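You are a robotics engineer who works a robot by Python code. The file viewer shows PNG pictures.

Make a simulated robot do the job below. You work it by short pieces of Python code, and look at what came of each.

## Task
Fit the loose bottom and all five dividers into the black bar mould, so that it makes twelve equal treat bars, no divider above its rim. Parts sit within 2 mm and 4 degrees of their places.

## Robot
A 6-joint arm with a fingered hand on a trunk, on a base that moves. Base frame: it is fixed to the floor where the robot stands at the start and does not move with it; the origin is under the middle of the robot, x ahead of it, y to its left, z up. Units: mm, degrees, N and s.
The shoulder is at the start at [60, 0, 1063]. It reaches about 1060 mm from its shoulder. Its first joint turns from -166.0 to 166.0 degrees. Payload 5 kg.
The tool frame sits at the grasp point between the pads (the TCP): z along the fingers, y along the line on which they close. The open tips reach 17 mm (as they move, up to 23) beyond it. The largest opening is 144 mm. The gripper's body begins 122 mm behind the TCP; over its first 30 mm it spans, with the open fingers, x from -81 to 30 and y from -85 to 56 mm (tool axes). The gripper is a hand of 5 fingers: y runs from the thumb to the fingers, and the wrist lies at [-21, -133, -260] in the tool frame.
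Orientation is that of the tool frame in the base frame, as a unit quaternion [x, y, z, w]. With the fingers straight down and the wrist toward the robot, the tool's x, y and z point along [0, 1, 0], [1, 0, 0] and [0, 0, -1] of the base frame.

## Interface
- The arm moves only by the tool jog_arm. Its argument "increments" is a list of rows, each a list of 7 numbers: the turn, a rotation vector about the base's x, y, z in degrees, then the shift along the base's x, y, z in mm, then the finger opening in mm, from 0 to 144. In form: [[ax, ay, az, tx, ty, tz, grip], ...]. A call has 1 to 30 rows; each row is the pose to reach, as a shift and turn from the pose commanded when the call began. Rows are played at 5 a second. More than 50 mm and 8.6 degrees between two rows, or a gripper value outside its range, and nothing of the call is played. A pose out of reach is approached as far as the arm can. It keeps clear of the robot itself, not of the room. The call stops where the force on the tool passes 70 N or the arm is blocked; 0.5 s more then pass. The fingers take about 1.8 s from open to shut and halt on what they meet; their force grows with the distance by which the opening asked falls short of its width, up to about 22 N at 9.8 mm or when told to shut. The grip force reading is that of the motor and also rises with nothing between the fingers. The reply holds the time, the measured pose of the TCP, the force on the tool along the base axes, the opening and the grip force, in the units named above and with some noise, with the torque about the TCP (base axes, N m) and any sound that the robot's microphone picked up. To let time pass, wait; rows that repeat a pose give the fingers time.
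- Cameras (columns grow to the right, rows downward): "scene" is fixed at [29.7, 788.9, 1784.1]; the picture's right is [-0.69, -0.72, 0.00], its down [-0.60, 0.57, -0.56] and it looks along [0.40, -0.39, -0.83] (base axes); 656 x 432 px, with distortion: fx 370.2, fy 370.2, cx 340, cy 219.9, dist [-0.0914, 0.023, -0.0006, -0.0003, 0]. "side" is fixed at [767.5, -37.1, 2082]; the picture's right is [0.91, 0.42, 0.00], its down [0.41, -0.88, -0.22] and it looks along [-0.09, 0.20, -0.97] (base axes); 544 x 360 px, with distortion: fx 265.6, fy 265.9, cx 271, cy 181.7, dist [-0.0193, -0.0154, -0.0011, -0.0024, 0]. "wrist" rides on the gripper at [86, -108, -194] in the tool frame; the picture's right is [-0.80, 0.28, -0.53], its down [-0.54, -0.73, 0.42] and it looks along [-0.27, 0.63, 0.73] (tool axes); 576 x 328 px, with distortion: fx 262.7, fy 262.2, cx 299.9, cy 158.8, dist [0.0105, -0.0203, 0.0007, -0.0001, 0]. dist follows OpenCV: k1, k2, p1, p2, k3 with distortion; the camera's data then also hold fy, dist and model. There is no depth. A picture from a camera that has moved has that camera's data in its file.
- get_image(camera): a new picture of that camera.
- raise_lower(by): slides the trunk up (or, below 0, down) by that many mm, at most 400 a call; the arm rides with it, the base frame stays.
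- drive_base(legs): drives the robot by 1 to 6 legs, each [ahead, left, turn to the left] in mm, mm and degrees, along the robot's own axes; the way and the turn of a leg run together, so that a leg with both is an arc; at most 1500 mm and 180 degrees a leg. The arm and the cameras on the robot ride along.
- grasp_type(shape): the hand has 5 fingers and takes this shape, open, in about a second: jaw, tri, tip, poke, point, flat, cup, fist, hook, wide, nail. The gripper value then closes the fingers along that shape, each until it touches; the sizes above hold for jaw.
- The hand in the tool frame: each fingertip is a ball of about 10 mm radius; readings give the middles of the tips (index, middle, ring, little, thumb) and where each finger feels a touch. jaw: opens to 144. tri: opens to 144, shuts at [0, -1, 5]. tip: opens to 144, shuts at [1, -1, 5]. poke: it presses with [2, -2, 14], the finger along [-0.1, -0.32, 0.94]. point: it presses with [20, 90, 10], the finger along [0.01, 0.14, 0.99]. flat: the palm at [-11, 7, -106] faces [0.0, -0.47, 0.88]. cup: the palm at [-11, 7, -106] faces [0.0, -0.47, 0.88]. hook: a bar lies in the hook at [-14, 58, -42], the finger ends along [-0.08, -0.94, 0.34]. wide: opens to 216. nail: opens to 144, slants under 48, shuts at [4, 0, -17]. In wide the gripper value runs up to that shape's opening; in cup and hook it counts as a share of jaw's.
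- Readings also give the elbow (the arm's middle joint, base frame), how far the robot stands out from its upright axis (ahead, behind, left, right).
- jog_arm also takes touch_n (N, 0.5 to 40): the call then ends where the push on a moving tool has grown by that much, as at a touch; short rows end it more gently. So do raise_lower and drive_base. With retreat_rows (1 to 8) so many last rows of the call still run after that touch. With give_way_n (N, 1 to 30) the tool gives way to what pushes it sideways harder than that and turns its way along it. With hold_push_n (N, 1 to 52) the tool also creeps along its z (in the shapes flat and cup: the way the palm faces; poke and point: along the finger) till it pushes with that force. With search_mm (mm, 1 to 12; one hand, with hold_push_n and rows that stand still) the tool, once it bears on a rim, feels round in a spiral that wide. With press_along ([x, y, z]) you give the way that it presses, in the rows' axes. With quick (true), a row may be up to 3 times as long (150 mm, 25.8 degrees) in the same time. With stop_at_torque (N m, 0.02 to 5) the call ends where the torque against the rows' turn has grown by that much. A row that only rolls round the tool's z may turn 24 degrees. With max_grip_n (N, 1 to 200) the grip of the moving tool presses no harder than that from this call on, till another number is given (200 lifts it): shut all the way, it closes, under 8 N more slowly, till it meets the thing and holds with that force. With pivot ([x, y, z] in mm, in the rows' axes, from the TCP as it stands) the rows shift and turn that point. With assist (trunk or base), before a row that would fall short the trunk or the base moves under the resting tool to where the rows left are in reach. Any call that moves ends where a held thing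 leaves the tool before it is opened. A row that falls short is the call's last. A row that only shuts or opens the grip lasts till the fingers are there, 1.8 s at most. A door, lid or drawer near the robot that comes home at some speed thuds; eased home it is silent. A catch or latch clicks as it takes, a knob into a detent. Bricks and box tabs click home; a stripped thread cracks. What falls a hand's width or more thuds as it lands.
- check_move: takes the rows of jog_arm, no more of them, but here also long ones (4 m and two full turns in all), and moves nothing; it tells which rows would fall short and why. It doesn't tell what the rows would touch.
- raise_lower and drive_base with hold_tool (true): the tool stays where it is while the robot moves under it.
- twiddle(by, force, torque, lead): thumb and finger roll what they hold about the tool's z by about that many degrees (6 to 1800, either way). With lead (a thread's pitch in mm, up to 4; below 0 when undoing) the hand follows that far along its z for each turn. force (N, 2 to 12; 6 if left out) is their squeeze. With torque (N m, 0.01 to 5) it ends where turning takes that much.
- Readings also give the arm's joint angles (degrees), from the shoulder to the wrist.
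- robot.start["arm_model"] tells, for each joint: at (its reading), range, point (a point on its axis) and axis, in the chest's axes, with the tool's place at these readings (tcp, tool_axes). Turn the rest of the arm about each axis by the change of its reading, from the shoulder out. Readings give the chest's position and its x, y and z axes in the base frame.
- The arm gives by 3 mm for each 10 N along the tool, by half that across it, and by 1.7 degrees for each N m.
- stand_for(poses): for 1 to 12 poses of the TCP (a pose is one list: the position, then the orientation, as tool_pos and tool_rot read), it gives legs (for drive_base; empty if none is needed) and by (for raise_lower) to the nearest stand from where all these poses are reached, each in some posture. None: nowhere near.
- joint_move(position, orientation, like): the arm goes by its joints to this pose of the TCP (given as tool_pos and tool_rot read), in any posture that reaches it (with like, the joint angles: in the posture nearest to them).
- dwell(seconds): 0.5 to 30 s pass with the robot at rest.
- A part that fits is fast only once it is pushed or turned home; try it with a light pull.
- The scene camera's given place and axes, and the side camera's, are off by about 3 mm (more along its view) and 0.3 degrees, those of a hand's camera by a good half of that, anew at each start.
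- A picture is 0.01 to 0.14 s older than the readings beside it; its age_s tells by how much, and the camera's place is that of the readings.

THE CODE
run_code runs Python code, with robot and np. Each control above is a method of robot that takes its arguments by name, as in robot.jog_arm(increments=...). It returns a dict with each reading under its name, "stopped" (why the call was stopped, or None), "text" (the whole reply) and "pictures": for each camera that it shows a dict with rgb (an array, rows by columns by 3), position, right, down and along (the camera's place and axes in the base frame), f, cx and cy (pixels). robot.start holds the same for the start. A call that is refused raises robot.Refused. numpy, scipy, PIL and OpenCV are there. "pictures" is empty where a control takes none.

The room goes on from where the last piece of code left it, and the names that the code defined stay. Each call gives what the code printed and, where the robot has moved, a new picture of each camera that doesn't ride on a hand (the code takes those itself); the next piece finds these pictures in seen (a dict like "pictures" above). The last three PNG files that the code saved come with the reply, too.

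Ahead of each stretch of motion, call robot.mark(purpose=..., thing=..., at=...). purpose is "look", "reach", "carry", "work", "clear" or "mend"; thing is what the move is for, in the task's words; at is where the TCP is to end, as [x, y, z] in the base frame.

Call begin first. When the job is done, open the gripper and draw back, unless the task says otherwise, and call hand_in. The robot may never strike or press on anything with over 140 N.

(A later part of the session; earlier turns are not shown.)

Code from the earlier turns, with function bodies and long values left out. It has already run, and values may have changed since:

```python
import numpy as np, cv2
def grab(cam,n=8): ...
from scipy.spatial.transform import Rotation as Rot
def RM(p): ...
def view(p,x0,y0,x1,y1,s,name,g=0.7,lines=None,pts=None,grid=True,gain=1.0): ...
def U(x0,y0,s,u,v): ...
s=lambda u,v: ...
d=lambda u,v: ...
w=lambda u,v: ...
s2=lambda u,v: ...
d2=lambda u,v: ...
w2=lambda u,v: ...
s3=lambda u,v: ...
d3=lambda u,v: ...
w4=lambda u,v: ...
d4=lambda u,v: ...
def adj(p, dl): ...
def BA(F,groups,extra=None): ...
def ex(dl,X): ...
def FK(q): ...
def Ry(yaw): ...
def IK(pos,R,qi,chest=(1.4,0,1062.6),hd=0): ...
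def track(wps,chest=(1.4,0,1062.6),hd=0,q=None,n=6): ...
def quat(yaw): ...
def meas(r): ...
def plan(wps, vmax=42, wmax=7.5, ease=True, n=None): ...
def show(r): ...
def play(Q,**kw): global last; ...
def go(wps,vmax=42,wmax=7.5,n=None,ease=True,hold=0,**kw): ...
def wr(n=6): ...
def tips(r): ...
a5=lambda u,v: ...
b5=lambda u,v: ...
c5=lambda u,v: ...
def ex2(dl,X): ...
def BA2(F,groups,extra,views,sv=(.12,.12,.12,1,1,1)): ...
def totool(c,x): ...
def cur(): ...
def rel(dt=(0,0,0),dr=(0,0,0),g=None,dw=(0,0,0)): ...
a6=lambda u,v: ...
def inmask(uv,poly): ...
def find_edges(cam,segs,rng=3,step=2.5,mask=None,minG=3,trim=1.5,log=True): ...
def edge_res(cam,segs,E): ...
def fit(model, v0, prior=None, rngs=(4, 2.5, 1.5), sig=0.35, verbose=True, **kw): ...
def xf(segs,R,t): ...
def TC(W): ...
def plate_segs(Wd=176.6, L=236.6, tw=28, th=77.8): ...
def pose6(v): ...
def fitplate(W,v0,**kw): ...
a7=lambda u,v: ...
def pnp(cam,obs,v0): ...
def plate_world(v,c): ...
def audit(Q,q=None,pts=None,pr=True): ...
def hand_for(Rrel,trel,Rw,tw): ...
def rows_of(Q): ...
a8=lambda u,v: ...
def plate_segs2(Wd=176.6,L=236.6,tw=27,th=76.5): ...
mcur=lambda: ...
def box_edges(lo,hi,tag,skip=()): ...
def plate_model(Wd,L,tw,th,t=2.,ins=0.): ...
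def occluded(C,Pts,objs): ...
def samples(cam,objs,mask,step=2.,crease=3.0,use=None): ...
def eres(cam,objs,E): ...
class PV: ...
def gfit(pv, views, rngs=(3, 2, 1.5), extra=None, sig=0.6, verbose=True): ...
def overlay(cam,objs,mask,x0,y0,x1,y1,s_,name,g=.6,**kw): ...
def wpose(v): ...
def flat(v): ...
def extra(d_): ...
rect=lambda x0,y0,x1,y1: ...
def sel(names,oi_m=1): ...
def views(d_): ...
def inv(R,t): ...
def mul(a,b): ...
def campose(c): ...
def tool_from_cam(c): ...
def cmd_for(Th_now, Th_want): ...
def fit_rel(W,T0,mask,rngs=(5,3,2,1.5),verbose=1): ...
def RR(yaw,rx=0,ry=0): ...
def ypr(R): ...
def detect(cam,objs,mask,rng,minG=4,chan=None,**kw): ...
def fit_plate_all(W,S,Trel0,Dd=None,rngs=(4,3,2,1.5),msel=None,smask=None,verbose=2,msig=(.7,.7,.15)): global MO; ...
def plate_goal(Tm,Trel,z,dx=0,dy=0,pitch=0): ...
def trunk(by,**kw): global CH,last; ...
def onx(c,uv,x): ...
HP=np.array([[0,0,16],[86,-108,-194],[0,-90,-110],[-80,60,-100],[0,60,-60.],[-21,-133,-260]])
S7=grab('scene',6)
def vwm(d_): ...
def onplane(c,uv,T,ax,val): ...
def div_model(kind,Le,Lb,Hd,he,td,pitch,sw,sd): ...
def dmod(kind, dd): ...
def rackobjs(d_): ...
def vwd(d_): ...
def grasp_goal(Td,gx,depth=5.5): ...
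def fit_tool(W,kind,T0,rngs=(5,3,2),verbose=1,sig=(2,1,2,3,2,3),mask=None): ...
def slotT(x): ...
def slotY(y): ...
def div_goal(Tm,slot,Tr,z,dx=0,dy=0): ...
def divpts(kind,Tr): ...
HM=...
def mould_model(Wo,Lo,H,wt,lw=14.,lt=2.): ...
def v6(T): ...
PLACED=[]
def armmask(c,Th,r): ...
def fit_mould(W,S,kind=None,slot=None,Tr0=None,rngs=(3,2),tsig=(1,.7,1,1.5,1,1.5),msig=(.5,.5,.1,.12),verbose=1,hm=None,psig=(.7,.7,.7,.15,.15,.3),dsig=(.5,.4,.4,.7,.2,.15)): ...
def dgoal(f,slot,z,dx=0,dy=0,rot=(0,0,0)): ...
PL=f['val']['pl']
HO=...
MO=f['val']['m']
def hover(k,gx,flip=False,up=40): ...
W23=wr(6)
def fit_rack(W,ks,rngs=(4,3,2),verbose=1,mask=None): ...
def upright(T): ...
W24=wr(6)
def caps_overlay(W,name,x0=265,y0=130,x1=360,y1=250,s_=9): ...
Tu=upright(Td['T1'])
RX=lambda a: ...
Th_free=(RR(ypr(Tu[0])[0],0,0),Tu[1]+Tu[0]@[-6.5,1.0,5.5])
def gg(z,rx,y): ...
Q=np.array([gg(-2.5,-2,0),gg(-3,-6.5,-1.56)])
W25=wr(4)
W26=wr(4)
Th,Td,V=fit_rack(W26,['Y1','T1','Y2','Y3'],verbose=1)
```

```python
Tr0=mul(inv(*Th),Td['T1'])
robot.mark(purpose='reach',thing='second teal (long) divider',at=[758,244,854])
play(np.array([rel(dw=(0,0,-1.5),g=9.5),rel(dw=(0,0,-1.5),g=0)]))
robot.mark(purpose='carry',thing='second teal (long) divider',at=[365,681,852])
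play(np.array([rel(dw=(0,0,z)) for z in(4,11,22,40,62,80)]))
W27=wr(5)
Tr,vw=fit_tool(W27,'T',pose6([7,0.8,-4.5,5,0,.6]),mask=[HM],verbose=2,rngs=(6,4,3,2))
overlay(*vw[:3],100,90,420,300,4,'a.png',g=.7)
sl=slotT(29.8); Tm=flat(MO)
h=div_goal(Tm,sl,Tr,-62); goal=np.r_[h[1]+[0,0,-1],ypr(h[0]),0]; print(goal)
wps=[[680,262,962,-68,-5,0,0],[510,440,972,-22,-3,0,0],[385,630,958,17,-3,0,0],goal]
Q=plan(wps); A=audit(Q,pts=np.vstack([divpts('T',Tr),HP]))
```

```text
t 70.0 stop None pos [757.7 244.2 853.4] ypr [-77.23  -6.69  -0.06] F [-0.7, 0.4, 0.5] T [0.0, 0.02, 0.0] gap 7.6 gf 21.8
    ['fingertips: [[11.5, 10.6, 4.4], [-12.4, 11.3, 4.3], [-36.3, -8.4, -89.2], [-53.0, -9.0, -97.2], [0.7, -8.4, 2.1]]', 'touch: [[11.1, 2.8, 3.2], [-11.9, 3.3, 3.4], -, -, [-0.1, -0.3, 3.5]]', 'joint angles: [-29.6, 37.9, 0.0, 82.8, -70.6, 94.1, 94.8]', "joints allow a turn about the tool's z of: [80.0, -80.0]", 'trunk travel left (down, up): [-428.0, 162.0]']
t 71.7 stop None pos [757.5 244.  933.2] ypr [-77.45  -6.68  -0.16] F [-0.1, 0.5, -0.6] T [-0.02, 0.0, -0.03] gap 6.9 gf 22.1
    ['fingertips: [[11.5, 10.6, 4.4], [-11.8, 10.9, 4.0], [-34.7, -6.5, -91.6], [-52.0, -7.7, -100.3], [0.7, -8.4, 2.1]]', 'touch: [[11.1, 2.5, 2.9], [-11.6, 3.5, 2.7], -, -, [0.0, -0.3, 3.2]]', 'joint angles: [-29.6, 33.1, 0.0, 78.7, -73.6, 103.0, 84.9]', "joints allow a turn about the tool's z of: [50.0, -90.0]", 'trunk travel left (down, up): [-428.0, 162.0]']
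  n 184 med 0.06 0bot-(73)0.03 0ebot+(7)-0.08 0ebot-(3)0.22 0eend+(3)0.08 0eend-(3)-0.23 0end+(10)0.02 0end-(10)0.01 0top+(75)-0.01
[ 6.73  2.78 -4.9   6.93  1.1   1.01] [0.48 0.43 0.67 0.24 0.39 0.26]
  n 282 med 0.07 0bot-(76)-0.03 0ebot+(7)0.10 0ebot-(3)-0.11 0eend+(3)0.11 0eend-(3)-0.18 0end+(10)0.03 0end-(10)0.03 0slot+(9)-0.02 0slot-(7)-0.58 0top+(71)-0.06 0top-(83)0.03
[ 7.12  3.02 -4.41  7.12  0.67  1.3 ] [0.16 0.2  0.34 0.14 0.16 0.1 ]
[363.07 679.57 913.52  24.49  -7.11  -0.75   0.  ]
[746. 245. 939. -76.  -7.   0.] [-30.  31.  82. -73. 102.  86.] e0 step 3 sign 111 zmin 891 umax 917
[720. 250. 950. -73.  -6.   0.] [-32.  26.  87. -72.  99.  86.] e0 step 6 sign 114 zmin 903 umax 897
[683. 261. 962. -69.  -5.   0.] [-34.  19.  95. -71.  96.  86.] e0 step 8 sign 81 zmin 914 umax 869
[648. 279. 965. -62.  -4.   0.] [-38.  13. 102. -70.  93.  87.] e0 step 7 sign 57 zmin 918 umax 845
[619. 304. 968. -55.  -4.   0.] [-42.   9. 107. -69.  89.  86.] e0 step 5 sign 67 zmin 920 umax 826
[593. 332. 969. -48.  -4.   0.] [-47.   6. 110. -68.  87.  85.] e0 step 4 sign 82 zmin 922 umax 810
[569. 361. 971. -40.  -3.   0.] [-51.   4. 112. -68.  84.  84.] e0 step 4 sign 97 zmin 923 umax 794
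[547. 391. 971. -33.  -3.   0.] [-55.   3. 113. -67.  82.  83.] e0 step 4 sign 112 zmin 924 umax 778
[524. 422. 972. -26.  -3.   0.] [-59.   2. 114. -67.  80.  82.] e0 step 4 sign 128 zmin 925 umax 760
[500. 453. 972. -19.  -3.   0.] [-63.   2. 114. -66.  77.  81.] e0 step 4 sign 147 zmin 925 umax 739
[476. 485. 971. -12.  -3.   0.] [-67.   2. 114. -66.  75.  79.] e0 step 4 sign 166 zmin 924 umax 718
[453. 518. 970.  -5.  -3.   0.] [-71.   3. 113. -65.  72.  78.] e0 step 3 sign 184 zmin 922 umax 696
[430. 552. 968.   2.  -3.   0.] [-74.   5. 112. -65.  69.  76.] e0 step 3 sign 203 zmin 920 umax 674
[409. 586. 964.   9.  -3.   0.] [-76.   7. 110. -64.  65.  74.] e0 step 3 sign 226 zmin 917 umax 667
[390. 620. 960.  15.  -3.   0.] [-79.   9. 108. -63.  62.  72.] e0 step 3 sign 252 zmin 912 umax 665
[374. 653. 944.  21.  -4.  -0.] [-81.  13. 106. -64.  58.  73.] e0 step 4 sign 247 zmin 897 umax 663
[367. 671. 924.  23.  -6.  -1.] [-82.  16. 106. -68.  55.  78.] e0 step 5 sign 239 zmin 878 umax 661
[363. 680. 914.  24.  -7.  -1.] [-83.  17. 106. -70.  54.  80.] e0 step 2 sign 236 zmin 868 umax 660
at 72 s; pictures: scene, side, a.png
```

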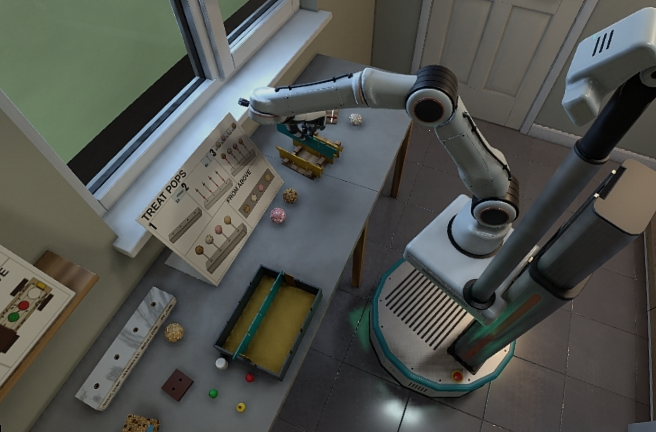

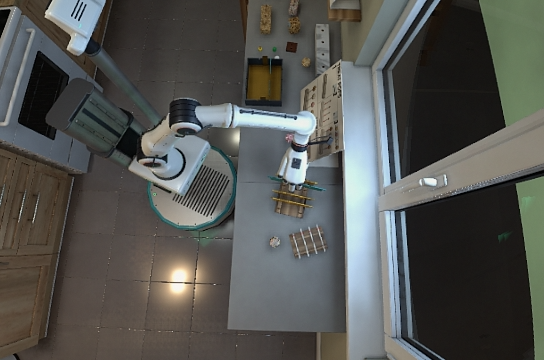

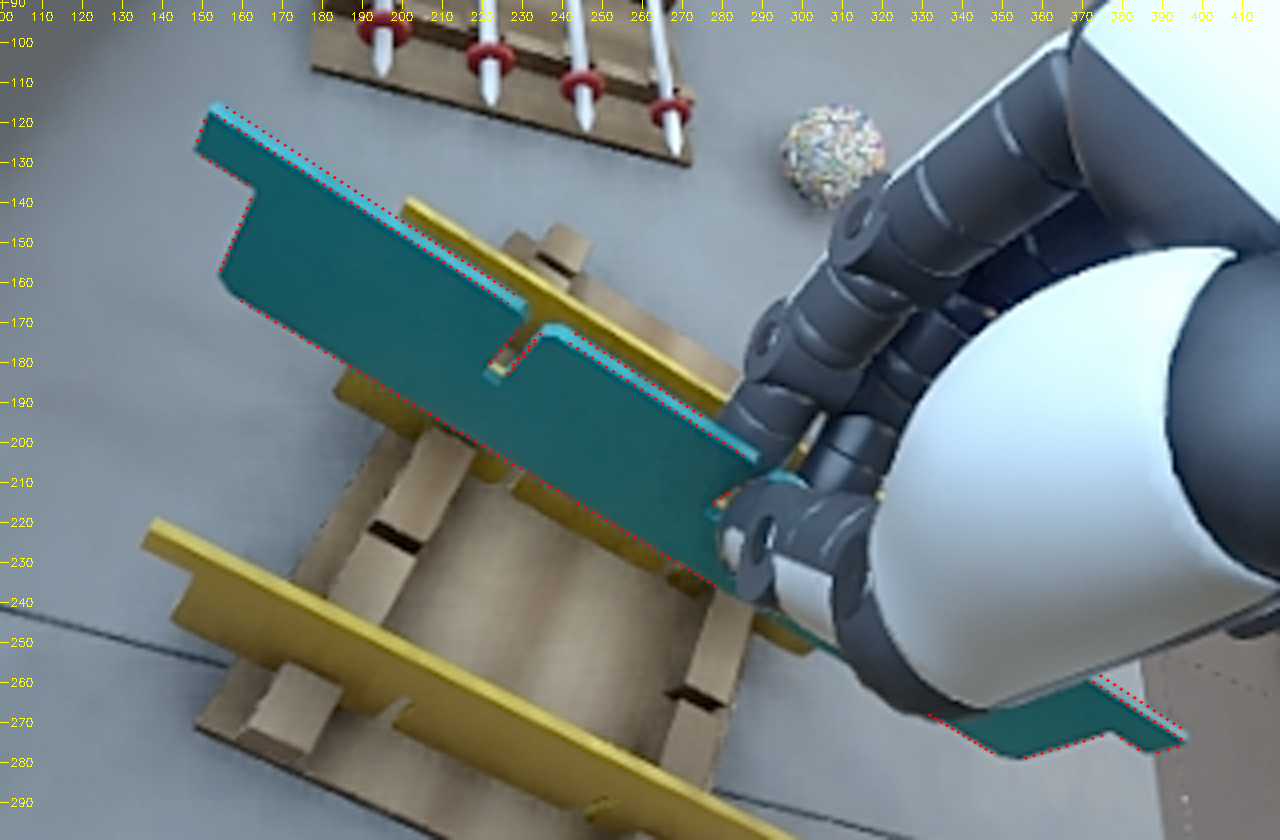

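```python
play(Q)
def look(kind,sl,Tr,**kw):
    global MO,PL,Wl,Sl
    Wl=wr(6); Sl=grab('scene',6); Sl['cam']='scene'
    Tr,vw=fit_tool(Wl,kind,Tr,mask=[HM],verbose=0)
    f=fit_mould(Wl,Sl,kind,sl,Tr,**kw); MO=f['val']['m']
    overlay(*f['V'][0][:3],20,50,420,328,3,'a.png'); return f
f=look('T',sl,Tr,verbose=2)
```

```text
t 76.5 stop None pos [363.3 679.4 913.4] ypr [24.17 -6.44 -0.88] F [0.3, -0.1, -0.5] T [-0.04, 0.02, -0.04] gap 6.6 gf 21.9
    ['fingertips: [[11.5, 11.2, 5.2], [-11.8, 10.9, 4.0], [-35.7, -6.3, -92.6], [-52.0, -7.7, -100.3], [0.6, -8.0, 2.0]]', 'touch: [[12.7, 3.4, 4.3], [-11.9, 3.3, 2.8], -, -, [0.1, -0.3, 2.7]]', 'joint angles: [-83.0, 17.3, 0.0, 105.3, -69.1, 54.9, 79.3]', "joints allow a turn about the tool's z of: [120.0, -40.0]", 'trunk travel left (down, up): [-428.0, 162.0]']
[ 7.65  3.48 -4.13  7.39 -0.12  1.71] [0.47 0.39 0.6  0.22 0.38 0.25]
[ 7.78  3.36 -4.18  7.3  -0.26  1.78] [0.2  0.24 0.39 0.15 0.19 0.12]
  n 894 med 0.09 0bx+(86)0.01 0ix+(86)0.18 0ix-(39)0.07 0iy+(42)0.12 0iy-(19)0.04 0nT(4)0.05 0nY(9)-0.19 0ox+(84)-0.14 0ox-(39)0.01 0oy+(45)-0.20 0oy-(18)0.08 0v++(9)0.14 1p:x-z-(33)-0.02 1p:y+z-(26)-0.01 1p:y-z-(21)-0.00 1tA:x+y-(6)-0.32 1tB:x-y-(3)-0.04 1tB:y+z-(3)0.17 2slot-(4)0.00 2top+(43)-0.04 2top-(10)0.12 3bot-(73)-0.02 3ebot+(7)0.17 3ebot-(3)-0.20 3eend+(3)0.09 3eend-(3)-0.12 3end+(7)-0.04 3end-(10)0.06 3slot+(8)0.23 3slot-(6)-0.26 3top+(58)-0.02 3top-(83)-0.00
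  n 51 med 0.06 0bx+(13)-0.02 0ix-(18)-0.03 3bot-(20)0.06
mould [389.72 699.04 857.18 113.15] [0.28 0.44 0.1  0.08] w [0.04 0.03 0.05 0.24 1.3  0.53] 
plate [   0.16 -118.01   50.7    -0.38    0.35    0.15] [0.36 0.13 0.29 0.13 0.13 0.14]
placed 0 [-0.11  0.11 -0.06  0.68 -0.04  0.01] [0.25 0.28 0.32 0.7  0.16 0.13]
in hand [ 7.74  3.32 -4.24  7.28 -0.23  1.76] [0.19 0.21 0.35 0.14 0.17 0.11]
in slot [ -0.24   0.38 -60.22   0.64  -1.09   0.89]
[[ 118.43    2.21  -57.94]
 [-118.92   -1.44  -62.5 ]
 [ 117.47    1.63   -7.46]
 [-119.88   -2.01  -12.01]]
at 77 s; pictures: scene, side, a.png
```

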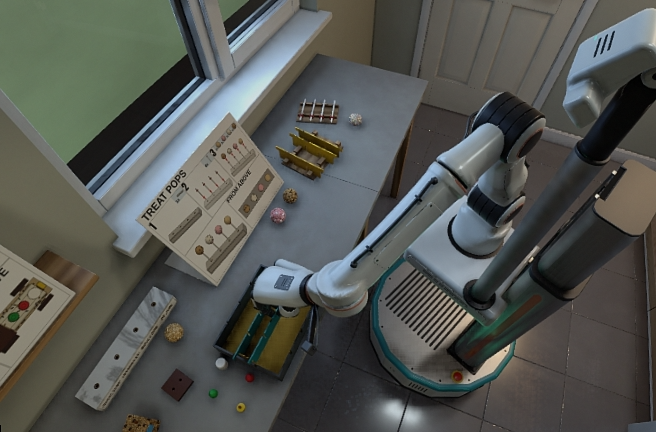

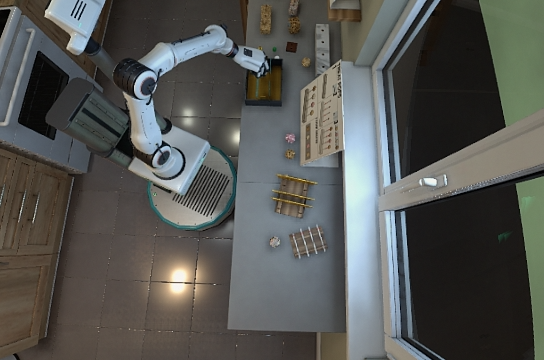

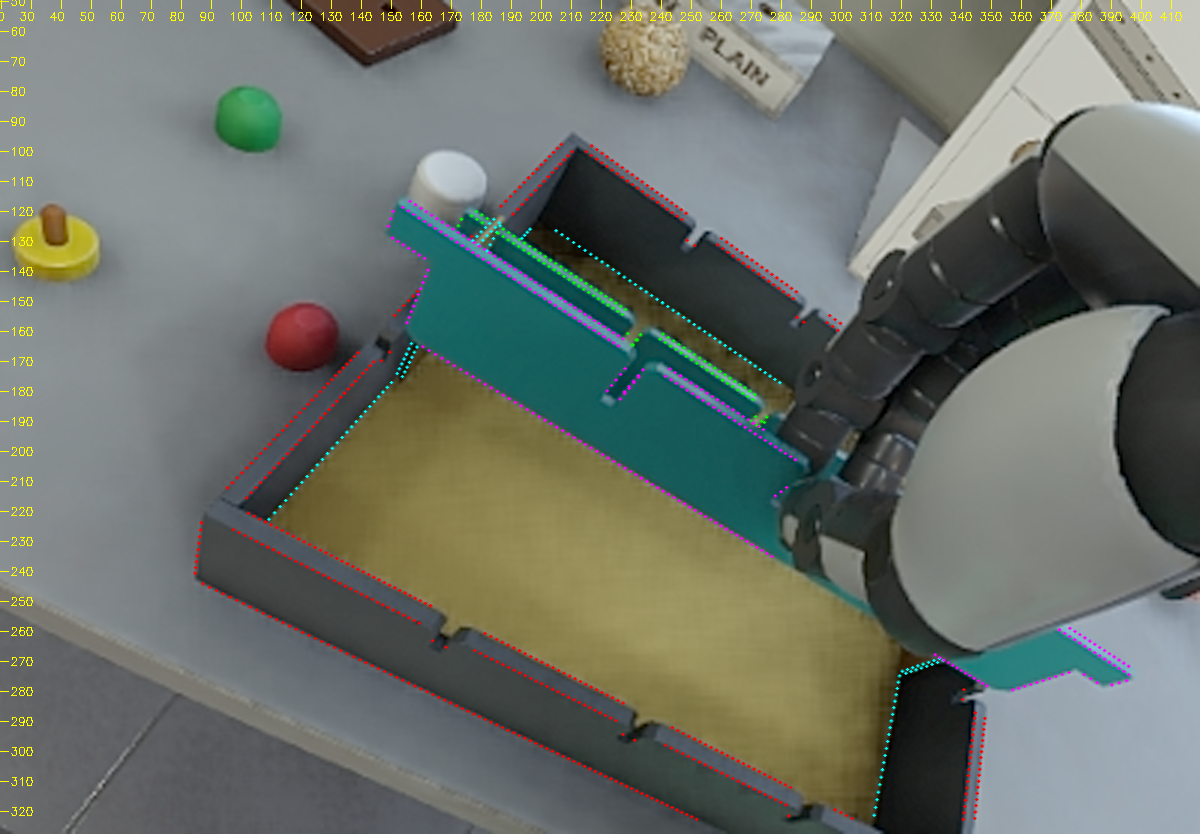

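```python
Q=np.array([dgoal(f,sl,z) for z in(-57,-53,-48,-43,-38,-33,-28,-23,-18.5)]); print(Q[[0,-1]],cur())
play(Q,touch_n=5)
f=look('T',sl,f['Tr'])
```

```text
[[362.76 679.75 910.12  25.23  -7.78   0.33   0.  ]
 [362.76 679.75 871.62  25.23  -7.78   0.33   0.  ]] [363.07 679.57 913.52  24.49  -7.11  -0.75   0.  ]
t 78.7 stop None pos [362.  680.1 872.3] ypr [25.03 -7.41  0.1 ] F [0.2, -0.2, 0.2] T [-0.06, 0.05, -0.03] gap 6.6 gf 22.0
    ['fingertips: [[11.5, 11.2, 5.2], [-11.8, 10.9, 4.0], [-35.7, -6.3, -92.6], [-52.0, -7.7, -100.3], [0.6, -8.0, 2.0]]', 'touch: [[11.8, 3.2, 3.9], [-11.7, 3.3, 3.4], -, -, [0.4, 0.0, 2.5]]', 'joint angles: [-82.9, 19.8, 0.0, 108.8, -74.3, 49.5, 89.2]', "joints allow a turn about the tool's z of: [170.0, -40.0]", 'trunk travel left (down, up): [-428.0, 162.0]']
[ 7.75  3.76 -3.73  7.47 -0.33  1.86] [0.48 0.4  0.62 0.22 0.4  0.26]
[ 7.63  3.42 -4.06  7.34 -0.24  1.78] [0.18 0.22 0.37 0.14 0.19 0.12]
  n 902 med 0.08 
  n 62 med 0.05 
mould [389.76 699.04 857.19 113.17] [0.26 0.43 0.1  0.07] w [ 0.08  0.03  0.06  0.06 -0.51  1.52] 
plate [   0.22 -118.12   50.52   -0.4     0.27    0.31] [0.31 0.1  0.3  0.13 0.12 0.15]
placed 0 [-0.02  0.14 -0.03  0.7  -0.03  0.03] [0.2  0.3  0.29 0.7  0.15 0.13]
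in hand [ 7.65  3.44 -4.04  7.34 -0.26  1.79] [0.18 0.21 0.35 0.14 0.19 0.12]
in slot [  0.14   1.09 -19.09  -0.18  -0.11  -0.01]
[[ 118.86    1.06  -18.86]
 [-118.57    1.11  -19.33]
 [ 118.76    1.22   31.64]
 [-118.67    1.27   31.17]]
at 79 s; pictures: scene, side, a.png
```

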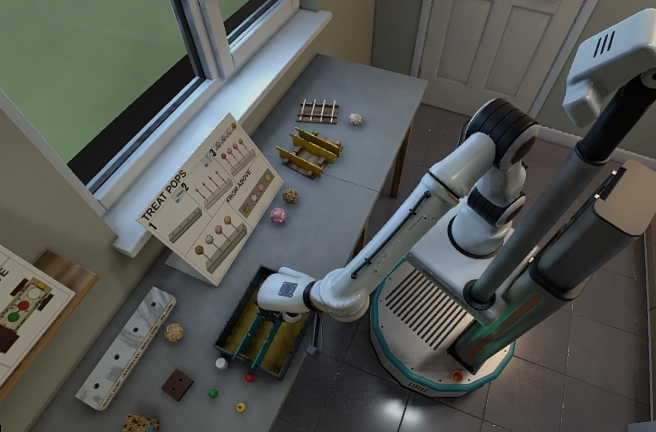

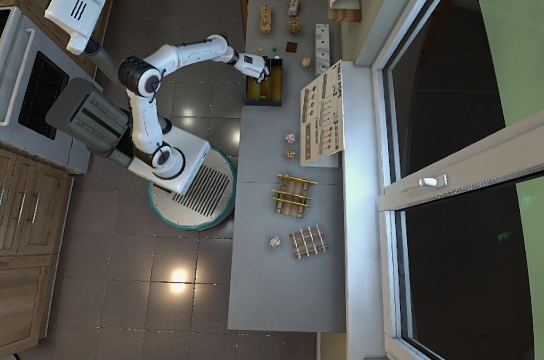

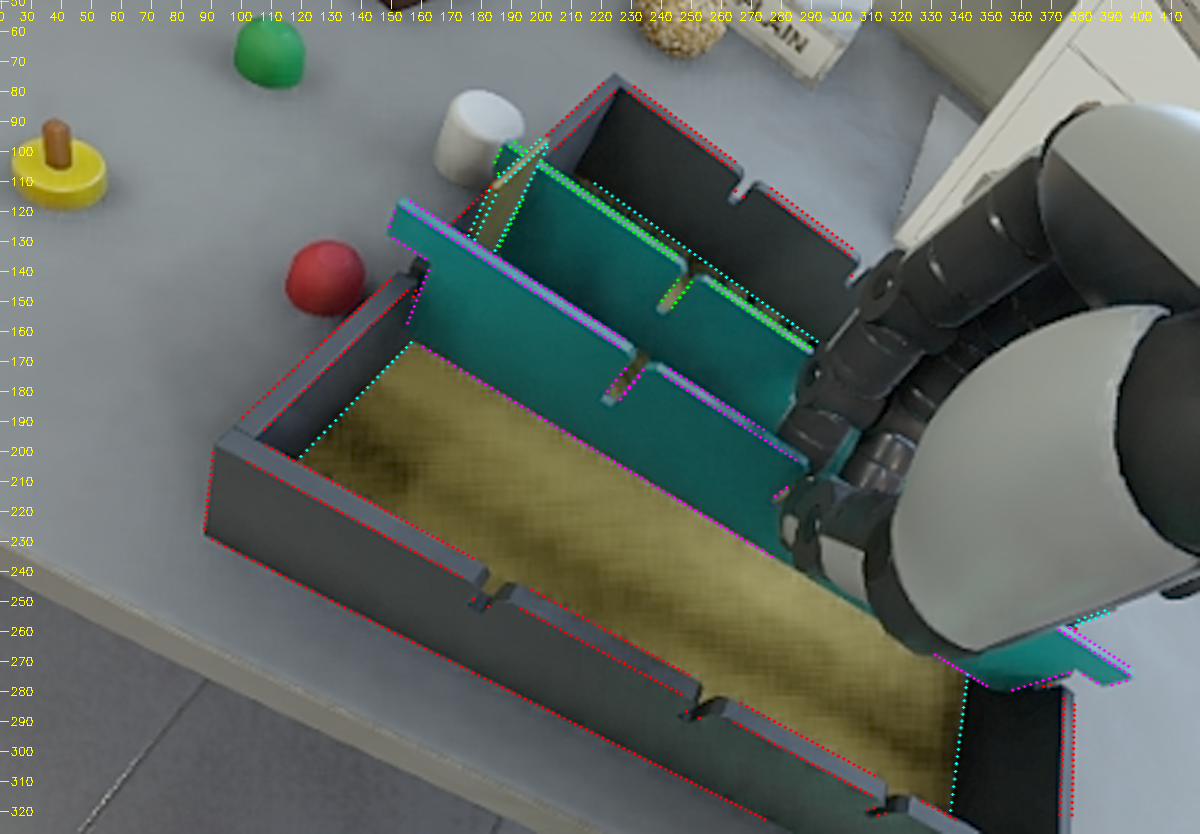

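```python
robot.mark(purpose='work',thing='second teal (long) divider (press home)',at=[362,680,852])
Q=np.array([dgoal(f,sl,z) for z in(-16.5,-13.5,-10.5,-7.5,-4.5,-2,0,1.5,2.5)])
play(Q,touch_n=10)
f=look('T',sl,f['Tr'])
```

```text
t 80.9 stop None pos [360.8 680.7 853.8] ypr [25.02 -7.45  0.26] F [0.1, -0.6, 3.7] T [0.01, -0.02, -0.01] gap 6.7 gf 21.6
    ['fingertips: [[11.5, 11.2, 5.2], [-11.8, 10.9, 4.0], [-35.7, -6.3, -92.6], [-52.0, -7.7, -100.3], [0.6, -8.0, 2.0]]', 'touch: [[12.1, 4.8, 4.0], [-11.8, 3.1, 3.5], -, -, [-1.1, -0.2, 3.6]]', 'joint angles: [-83.1, 21.6, 0.0, 109.5, -76.5, 48.2, 93.2]', "joints allow a turn about the tool's z of: [170.0, -40.0]", 'trunk travel left (down, up): [-428.0, 162.0]']
[ 7.84  3.83 -4.07  7.44 -0.69  2.07] [0.57 0.43 0.66 0.23 0.43 0.28]
[ 7.59  3.46 -4.33  7.19 -0.41  1.89] [0.15 0.25 0.41 0.16 0.18 0.12]
  n 864 med 0.09 
  n 55 med 0.07 
mould [389.7  699.18 857.2  113.17] [0.27 0.41 0.1  0.07] w [ 0.08  0.15 -0.01  2.03  0.32  1.11] 
plate [   0.02 -118.11   50.67   -0.37    0.39    0.22] [0.37 0.12 0.45 0.13 0.14 0.16]
placed 0 [ 0.02  0.15 -0.04  0.69 -0.02  0.03] [0.18 0.31 0.28 0.7  0.15 0.13]
in hand [ 7.6   3.46 -4.34  7.06 -0.45  1.93] [0.15 0.23 0.38 0.35 0.19 0.13]
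in slot [ 0.35 -0.22 -0.   -0.56 -0.16  0.13]
[[ 119.06    0.05    0.34]
 [-118.37   -0.49   -0.34]
 [ 118.91    0.54   50.83]
 [-118.51    0.     50.16]]
at 81 s; pictures: scene, side, a.png
```

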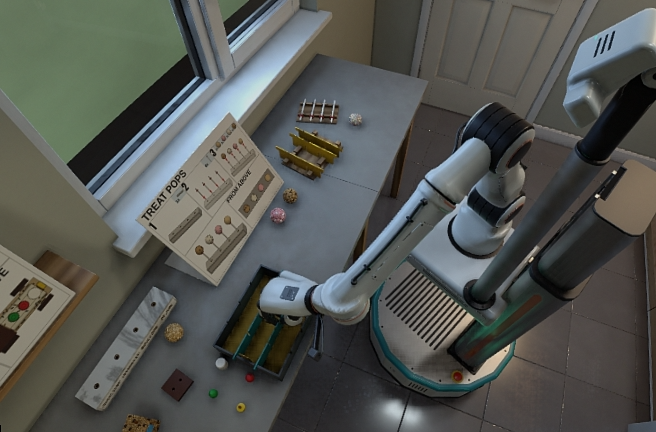

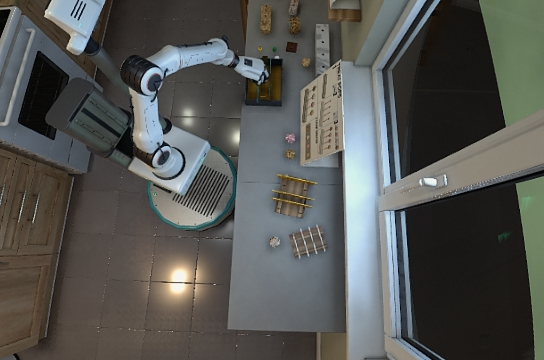

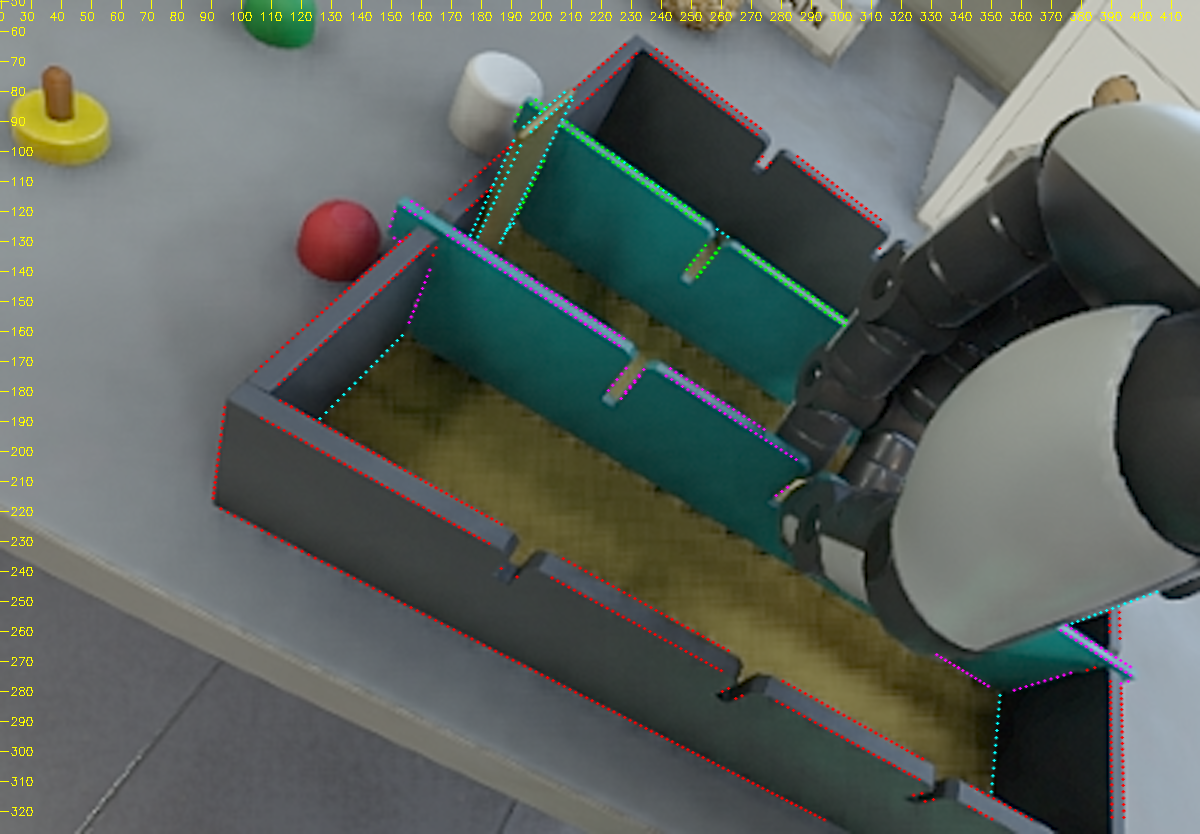

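```python
robot.mark(purpose='clear',thing='second teal (long) divider',at=[362,677,908])
play(np.array([rel(g=10),rel(dw=(0,0,1),g=15),rel(dw=(0,0,12),g=15),rel(dw=(0,0,32),g=15),rel(dw=(1,-3,56),g=15)]))
PLACED.append(['T',sl,np.zeros(6)])
def after(**kw):
    global MO,Wl,Sl
    Wl=wr(6); Sl=grab('scene',6); Sl['cam']='scene'
    f=fit_mould(Wl,Sl,hm=HO,dsig=(1,.6,1.5,1.5,.7,.3),**kw); MO=f['val']['m']
    overlay(*f['V'][0][:3],20,50,420,328,3,'a.png'); return f
f=after()
hv=hover('Y1',0,flip=True); hv[4]=-7; hv[6]=15
wps=[[400,610,970,33,-2,0,15],[570,440,1010,62,0,0,15],[735,290,945,98,-5,0,15],hv]
HP2=np.vstack([HP,[[-60,60,-45],[-82,20,-100],[30,58,-45]]])
Q=plan(wps); A=audit(Q,pts=HP2)
```

```text
t 82.9 stop None pos [362.6 676.8 906.1] ypr [24.86 -7.29  0.3 ] F [0.7, 0.5, -0.4] T [-0.01, 0.01, -0.03] gap 12.7 gf 0.1
    ['fingertips: [[12.4, 17.2, 5.9], [-12.1, 17.4, 6.0], [-36.5, -10.2, -82.4], [-52.0, -10.4, -91.1], [-1.0, -18.4, 5.0]]', 'joint angles: [-82.9, 16.5, 0.0, 107.9, -71.2, 51.9, 83.3]', "joints allow a turn about the tool's z of: [170.0, -30.0]", 'trunk travel left (down, up): [-428.0, 162.0]']
  n 794 med 0.10 
  n 36 med 0.05 
mould [389.62 699.25 857.2  113.15] [0.29 0.44 0.1  0.08] w [ 0.23  0.13  0.1   0.37 -0.21  1.52] 
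plate [   0.55 -118.06   50.8    -0.41    0.36    0.23] [0.53 0.15 0.38 0.14 0.13 0.15]
placed 0 [ 0.02  0.16 -0.08  0.45 -0.12  0.02] [0.23 0.48 0.6  0.51 0.35 0.26]
placed 1 [ 0.41 -0.23  0.19 -0.01 -0.01  0.03] [0.19 0.35 0.59 0.7  0.28 0.16]
[367. 668. 916.  26.  -7.   0.] [-82.  14. 109. -69.  50.  80.] e0 step 3 sign 231 zmin 900 umax 663
[375. 651. 936.  28.  -5.   0.] [-79.  11. 110. -63.  49.  72.] e0 step 8 sign 236 zmin 920 umax 667
[390. 625. 961.  31.  -3.   0.] [-75.   6. 112. -55.  47.  60.] e0 step 13 sign 241 zmin 945 umax 675
[411. 595. 976.  35.  -2.   0.] [-70.   1. 114. -47.  43.  48.] e0 step 12 sign 238 zmin 960 umax 689
[436. 566. 987.  39.  -1.   0.] [-64.  -3. 117. -37.  39.  33.] e0 step 15 sign 230 zmin 971 umax 706
[463. 539. 995.  44.  -1.   0.] [-57.  -5. 117. -25.  36.  14.] e0 step 18 sign 219 zmin 979 umax 725
[ 491.  512. 1002.   48.   -0.    0.] [-50.  -6. 117. -11.  36.  -7.] e0 step 21 sign 206 zmin 986 umax 744
[ 520.  486. 1006.   53.   -0.    0.] [-43.  -5. 116.   2.  38. -28.] e0 step 21 sign 193 zmin 990 umax 764
[ 549.  460. 1009.   58.   -0.    0.] [-36.  -3. 114.  11.  43. -47.] e0 step 20 sign 179 zmin 993 umax 783
[ 578.  433. 1010.   63.   -0.    0.] [-29.  -1. 111.  17.  49. -65.] e0 step 17 sign 165 zmin 994 umax 801
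[ 606.  405. 1007.   69.   -0.    0.] [-23.   3. 107.  21.  56. -80.] e0 step 15 sign 151 zmin 991 umax 817
[ 633.  378. 1000.   75.   -1.    0.] [-18.   7. 103.  23.  63. -94.] e0 step 14 sign 136 zmin 984 umax 831
[660. 351. 991.  81.  -2.   0.] [ -13.   13.   98.   22.   71. -106.] e0 step 12 sign 121 zmin 975 umax 844
[688. 325. 978.  87.  -3.   0.] [  -9.   19.   92.   21.   79. -117.] e0 step 11 sign 105 zmin 962 umax 857
[715. 303. 962.  93.  -4.   0.] [  -6.   26.   84.   18.   87. -127.] e0 step 10 sign 87 zmin 946 umax 870
[741. 287. 937.  99.  -5.   0.] [  -4.   34.   76.   15.   94. -136.] e0 step 9 sign 69 zmin 921 umax 884
[751. 283. 912. 102.  -6.   0.] [  -3.   39.   73.   15.   96. -140.] e0 step 4 sign 57 zmin 896 umax 890
[756. 282. 899. 103.  -7.   0.] [  -3.   41.   72.   15.   96. -142.] e0 step 2 sign 52 zmin 883 umax 893
at 83 s; pictures: scene, side, a.png
```

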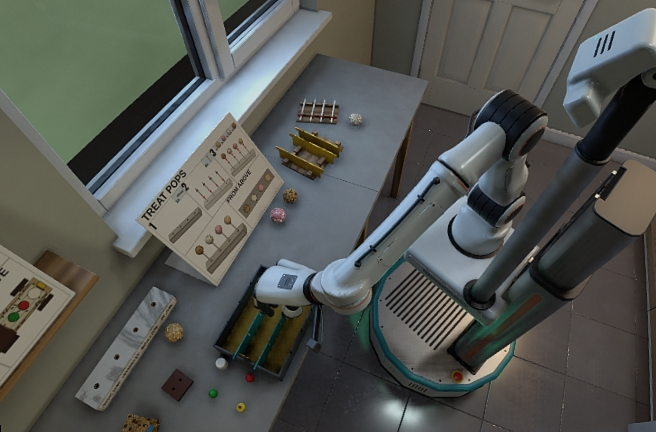

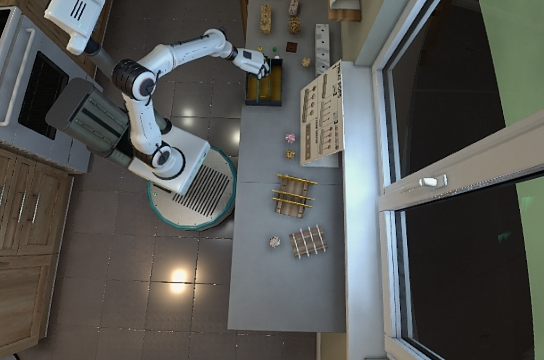

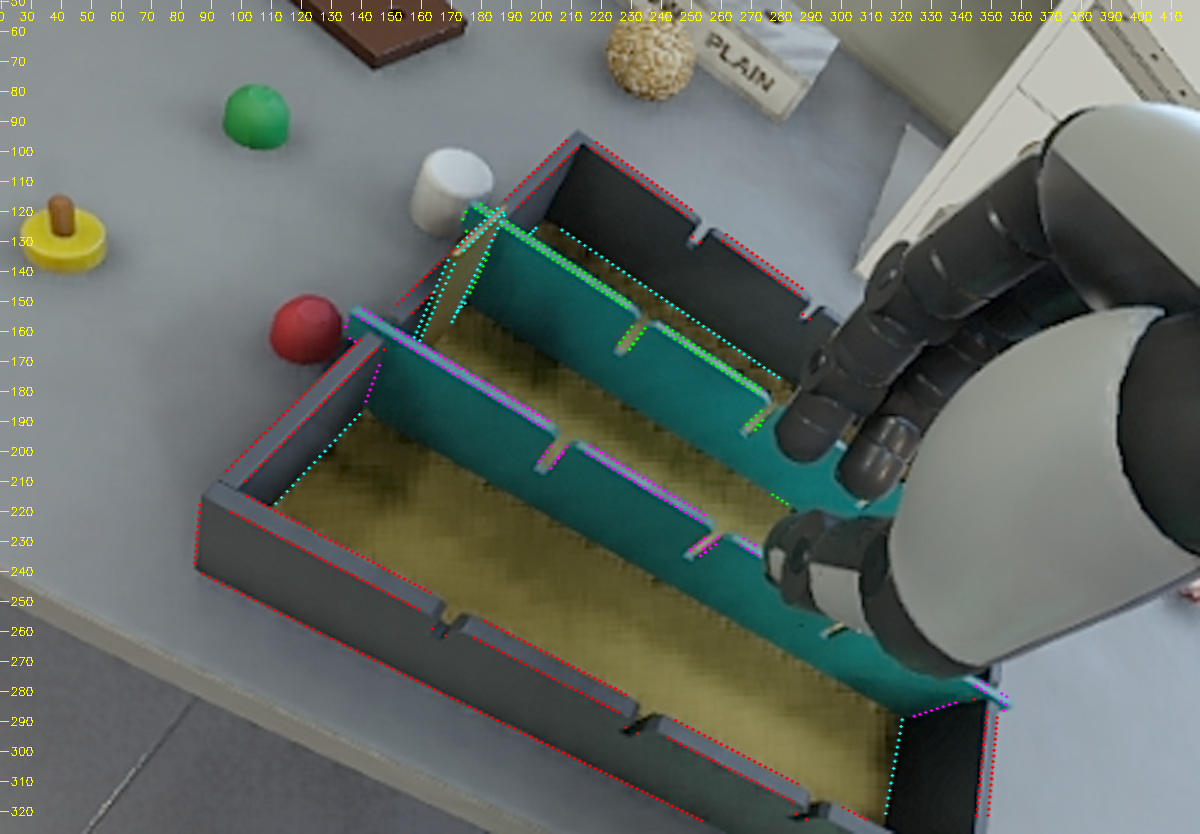

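```python
for i in range(2): PLACED[i][2]=f['val']['d%d'%i]*[1,.5,0,.7,0,.5]
robot.mark(purpose='reach',thing='first yellow (short) divider',at=[float(hv[0]),float(hv[1]),855.])
play(Q)
W30=wr(6)
Th,Td,V=fit_rack(W30,['Y1','Y2','Y3'],verbose=2)
FL=(np.diag([-1.,-1,1]),np.zeros(3))
print(v6(mul(inv(*Th),mul(Td['Y1'],FL))))
overlay(*V[0][:3],40,40,440,328,3,'a.png',g=.7)
```

```text
t 87.6 stop None pos [755.  283.2 899.3] ypr [102.65  -6.7    0.07] F [0.5, 0.1, -0.5] T [0.0, -0.02, 0.05] gap 13.0 gf 0.1
    ['fingertips: [[12.4, 17.2, 5.9], [-12.1, 17.4, 6.0], [-35.9, -10.0, -78.5], [-51.9, -12.4, -87.9], [-1.0, -18.4, 5.0]]', 'joint angles: [-3.3, 40.1, 0.0, 72.6, 14.9, 95.9, -141.5]', "joints allow a turn about the tool's z of: [80.0, -30.0]", 'trunk travel left (down, up): [-428.0, 162.0]']
  n 364 med 0.09 0bot+(47)-0.00 0ebot-(5)-0.09 0end+(5)0.20 0end-(7)0.05 0slot+(5)0.01 0slot-(4)-0.22 0top+(48)-0.06 0top-(47)0.01 1bot+(32)0.05 1ebot-(8)-0.09 1top+(65)0.02 1top-(69)-0.04 2ebot-(3)-0.07 2top-(9)0.05
w [ 0.02 -0.04 -0.08  0.5  -0.73 -0.04] [0.09 0.09 0.08 0.71 0.64 0.68]
z [-0.12] [0.47]
Y1 [-0.17  0.76 -0.05  0.73] [0.64 0.57 0.1  0.2 ]
Y2 [ 0.46 -1.98 -0.09  3.83] [0.63 0.54 0.09 0.15]
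Y3 [-0.19  0.84 -0.03  0.13] [0.98 0.59 0.15 0.71]
[-0.11 -5.59 39.85  6.03  0.08  0.19]
at 88 s; pictures: scene, side, a.png
```

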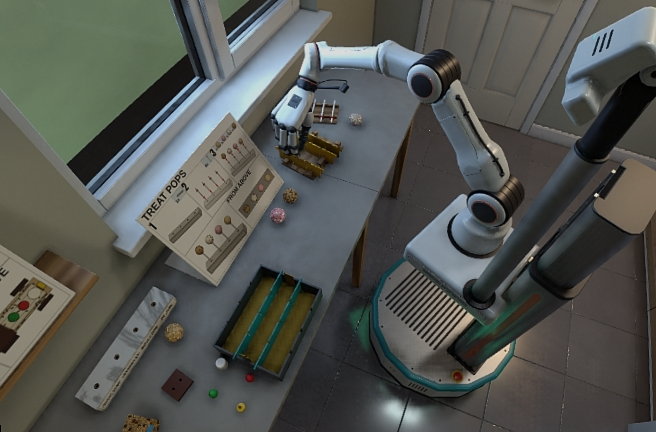

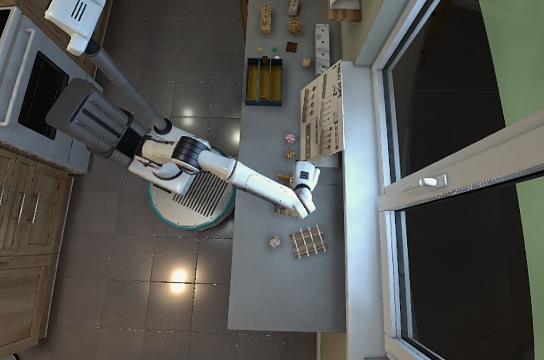

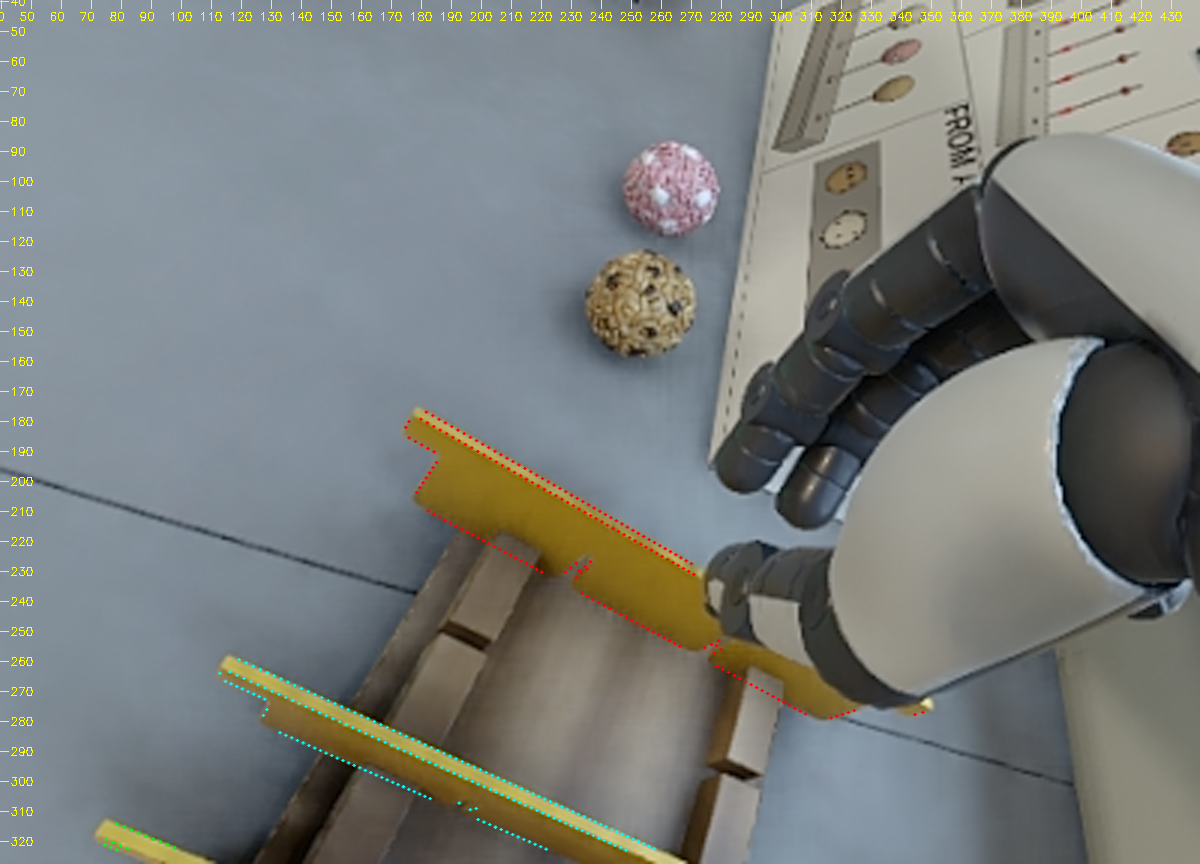

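```python
def pickY(Th,Tdk,rx,depth,dy=0.):
    Tu=upright(mul(Tdk,FL)); Tg=mul(Tu,(RX(rx),np.array([0,dy,depth])))
    g1=cmd_for(Th,Tg); g0=g1.copy(); g0[2]+=18
    go([g0],vmax=14)  if False else None
    Q=np.array([cur()*.6+g0*.4,g0]+[g0+(g1-g0)*t for t in(.3,.6,.85,1)])
    play(Q,touch_n=4)
    assert last['stopped'] is None and np.linalg.norm(last['ft_force'])<3
    W=wr(4); Tr,vw=fit_tool(W,'Y',mul(inv(*Tg),mul(Tdk,FL)),rngs=(3,2),mask=[HO],verbose=0)
    c=Tr[1]+Tr[0]@[0,0,9]; print('grip point in hand',c); assert abs(c[1]+.7)<2.2 and abs(c[0])<2
    play(np.array([rel(g=0)]))
    return Tr
def lift(Tr):
    play(np.array([rel(dw=(0,0,z)) for z in(4,11,22,40,62,80)]))
    W=wr(5); Tr,vw=fit_tool(W,'Y',mul(pose6([0,0,0,0,0,.7]),Tr),mask=[HM],verbose=1,rngs=(6,4,3,2))
    overlay(*vw[:3],100,90,420,300,4,'a.png',g=.7); return Tr
Tr=pickY(Th,Td['Y1'],-7,4.8)
robot.mark(purpose='carry',thing='first yellow (short) divider',at=[366,754,853])
Tr=lift(Tr)
sl=slotY(59.6); Tm=flat(MO)
h=div_goal(Tm,sl,Tr,-62); goal=np.r_[h[1]+[0,0,-1],ypr(h[0]),0]; print(goal)
wps=[[680,320,965,104,-7,0,0],[520,520,972,109,-7,0,0],[385,725,955,113,-7,0,0],goal]
Q=plan(wps); A=audit(Q,pts=np.vstack([divpts('Y',Tr),HP2]))
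```

```text
t 89.9 stop None pos [755.6 282.  853.2] ypr [102.64  -6.71   0.18] F [-0.1, 0.5, 0.6] T [0.02, 0.02, -0.01] gap 13.0 gf 0.1
    ['fingertips: [[12.4, 17.2, 5.9], [-12.1, 17.4, 6.0], [-35.9, -10.0, -78.5], [-51.9, -12.4, -87.9], [-1.0, -18.4, 5.0]]', 'joint angles: [-3.2, 42.9, 0.0, 74.4, 17.4, 91.5, -143.1]', "joints allow a turn about the tool's z of: [80.0, -30.0]", 'trunk travel left (down, up): [-428.0, 162.0]']
[-0.51  0.58 -5.17  5.73  0.08  0.16] [0.31 0.53 0.9  0.31 0.61 0.36]
[-0.76  0.54 -5.13  5.77  0.22  0.09] [0.28 0.47 0.8  0.28 0.57 0.34]
grip point in hand [-0.72 -0.37  3.82]
t 91.4 stop None pos [755.6 281.7 853.5] ypr [102.54  -6.93   0.05] F [-0.3, -0.3, 0.3] T [-0.03, -0.02, -0.07] gap 0.2 gf 22.1
    ['mean force: [-0.1, -0.19, -0.08]', 'fingertips: [[13.0, 7.9, 6.5], [-11.4, 9.0, 5.1], [-35.8, -9.4, -87.2], [-50.6, -10.1, -94.8], [-0.1, -10.4, 4.3]]', 'touch: [[13.6, 1.3, 4.2], [-12.1, 1.8, 4.2], -, -, [0.2, -2.8, 6.0]]', 'joint angles: [-3.2, 42.9, 0.0, 74.5, 17.4, 91.5, -143.0]', "joints allow a turn about the tool's z of: [80.0, -30.0]", 'trunk travel left (down, up): [-428.0, 162.0]']
t 93.2 stop None pos [754.5 280.8 934.2] ypr [102.65  -6.81   0.05] F [-0.5, -0.8, -0.1] T [0.01, 0.0, 0.0] gap 0.2 gf 21.7
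    ['fingertips: [[13.0, 7.9, 6.5], [-11.4, 9.0, 5.1], [-35.2, -6.0, -93.4], [-52.1, -8.1, -100.5], [-0.1, -10.4, 4.3]]', 'touch: [[13.2, 0.5, 5.1], [-12.2, 2.4, 4.2], -, -, [1.5, -1.6, 4.3]]', 'joint angles: [-3.2, 38.3, 0.0, 70.4, 12.8, 99.6, -140.5]', "joints allow a turn about the tool's z of: [80.0, -30.0]", 'trunk travel left (down, up): [-428.0, 162.0]']
  n 111 med 0.03 
[-0.19  1.26 -6.06  5.56 -0.19 -1.94] [0.31 0.51 0.89 0.27 0.59 0.35]
  n 170 med 0.08 
[-0.35  1.3  -5.96  5.59 -0.07 -2.  ] [0.26 0.41 0.72 0.23 0.5  0.3 ]
[366.11 753.25 912.14 111.14  -5.59   0.17   0.  ]
[744. 286. 940. 103.  -7.   0.] [  -3.   37.   72.   13.   99. -140.] e0 step 2 sign 71 zmin 895 umax 897
[721. 296. 952. 103.  -7.   0.] [  -5.   33.   77.   14.   98. -140.] e0 step 5 sign 64 zmin 907 umax 880
[687. 315. 964. 104.  -7.   0.] [  -7.   27.   84.   16.   95. -139.] e0 step 7 sign 49 zmin 919 umax 857
[656. 340. 967. 105.  -7.   0.] [ -10.   23.   90.   18.   92. -137.] e0 step 6 sign 56 zmin 922 umax 839
[628. 369. 969. 105.  -7.   0.] [ -13.   20.   94.   20.   89. -134.] e0 step 4 sign 68 zmin 924 umax 826
[603. 401. 970. 106.  -7.   0.] [ -17.   18.   97.   22.   86. -132.] e0 step 4 sign 77 zmin 925 umax 816
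[579. 434. 971. 107.  -7.   0.] [ -21.   16.   99.   24.   82. -128.] e0 step 4 sign 85 zmin 926 umax 808
[556. 467. 972. 108.  -7.   0.] [ -26.   15.  100.   26.   79. -125.] e0 step 4 sign 92 zmin 927 umax 800
[534. 501. 972. 109.  -7.   0.] [ -30.   15.  100.   28.   76. -122.] e0 step 4 sign 98 zmin 927 umax 793
[510. 534. 972. 109.  -7.   0.] [ -35.   15.  100.   29.   73. -118.] e0 step 4 sign 105 zmin 927 umax 785
[487. 567. 971. 110.  -7.   0.] [ -39.   16.   99.   30.   70. -114.] e0 step 4 sign 111 zmin 927 umax 778
[465. 601. 970. 111.  -7.   0.] [ -43.   17.   98.   31.   67. -111.] e0 step 4 sign 116 zmin 925 umax 771
[443. 635. 968. 112.  -7.   0.] [ -48.   19.   96.   32.   65. -107.] e0 step 4 sign 121 zmin 923 umax 765
[421. 669. 965. 112.  -7.   0.] [ -52.   21.   93.   32.   62. -104.] e0 step 4 sign 125 zmin 920 umax 759
[400. 703. 960. 113.  -7.   0.] [ -55.   24.   90.   33.   60. -100.] e0 step 4 sign 133 zmin 915 umax 753
[379. 734. 948. 113.  -7.   0.] [-59.  27.  87.  33.  57. -96.] e0 step 4 sign 147 zmin 903 umax 747
[370. 747. 924. 112.  -6.   0.] [-61.  29.  87.  34.  53. -94.] e0 step 4 sign 147 zmin 880 umax 744
[366. 753. 912. 111.  -6.   0.] [-61.  30.  87.  35.  51. -93.] e0 step 2 sign 146 zmin 868 umax 743
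at 93 s; pictures: scene, side, a.png
```

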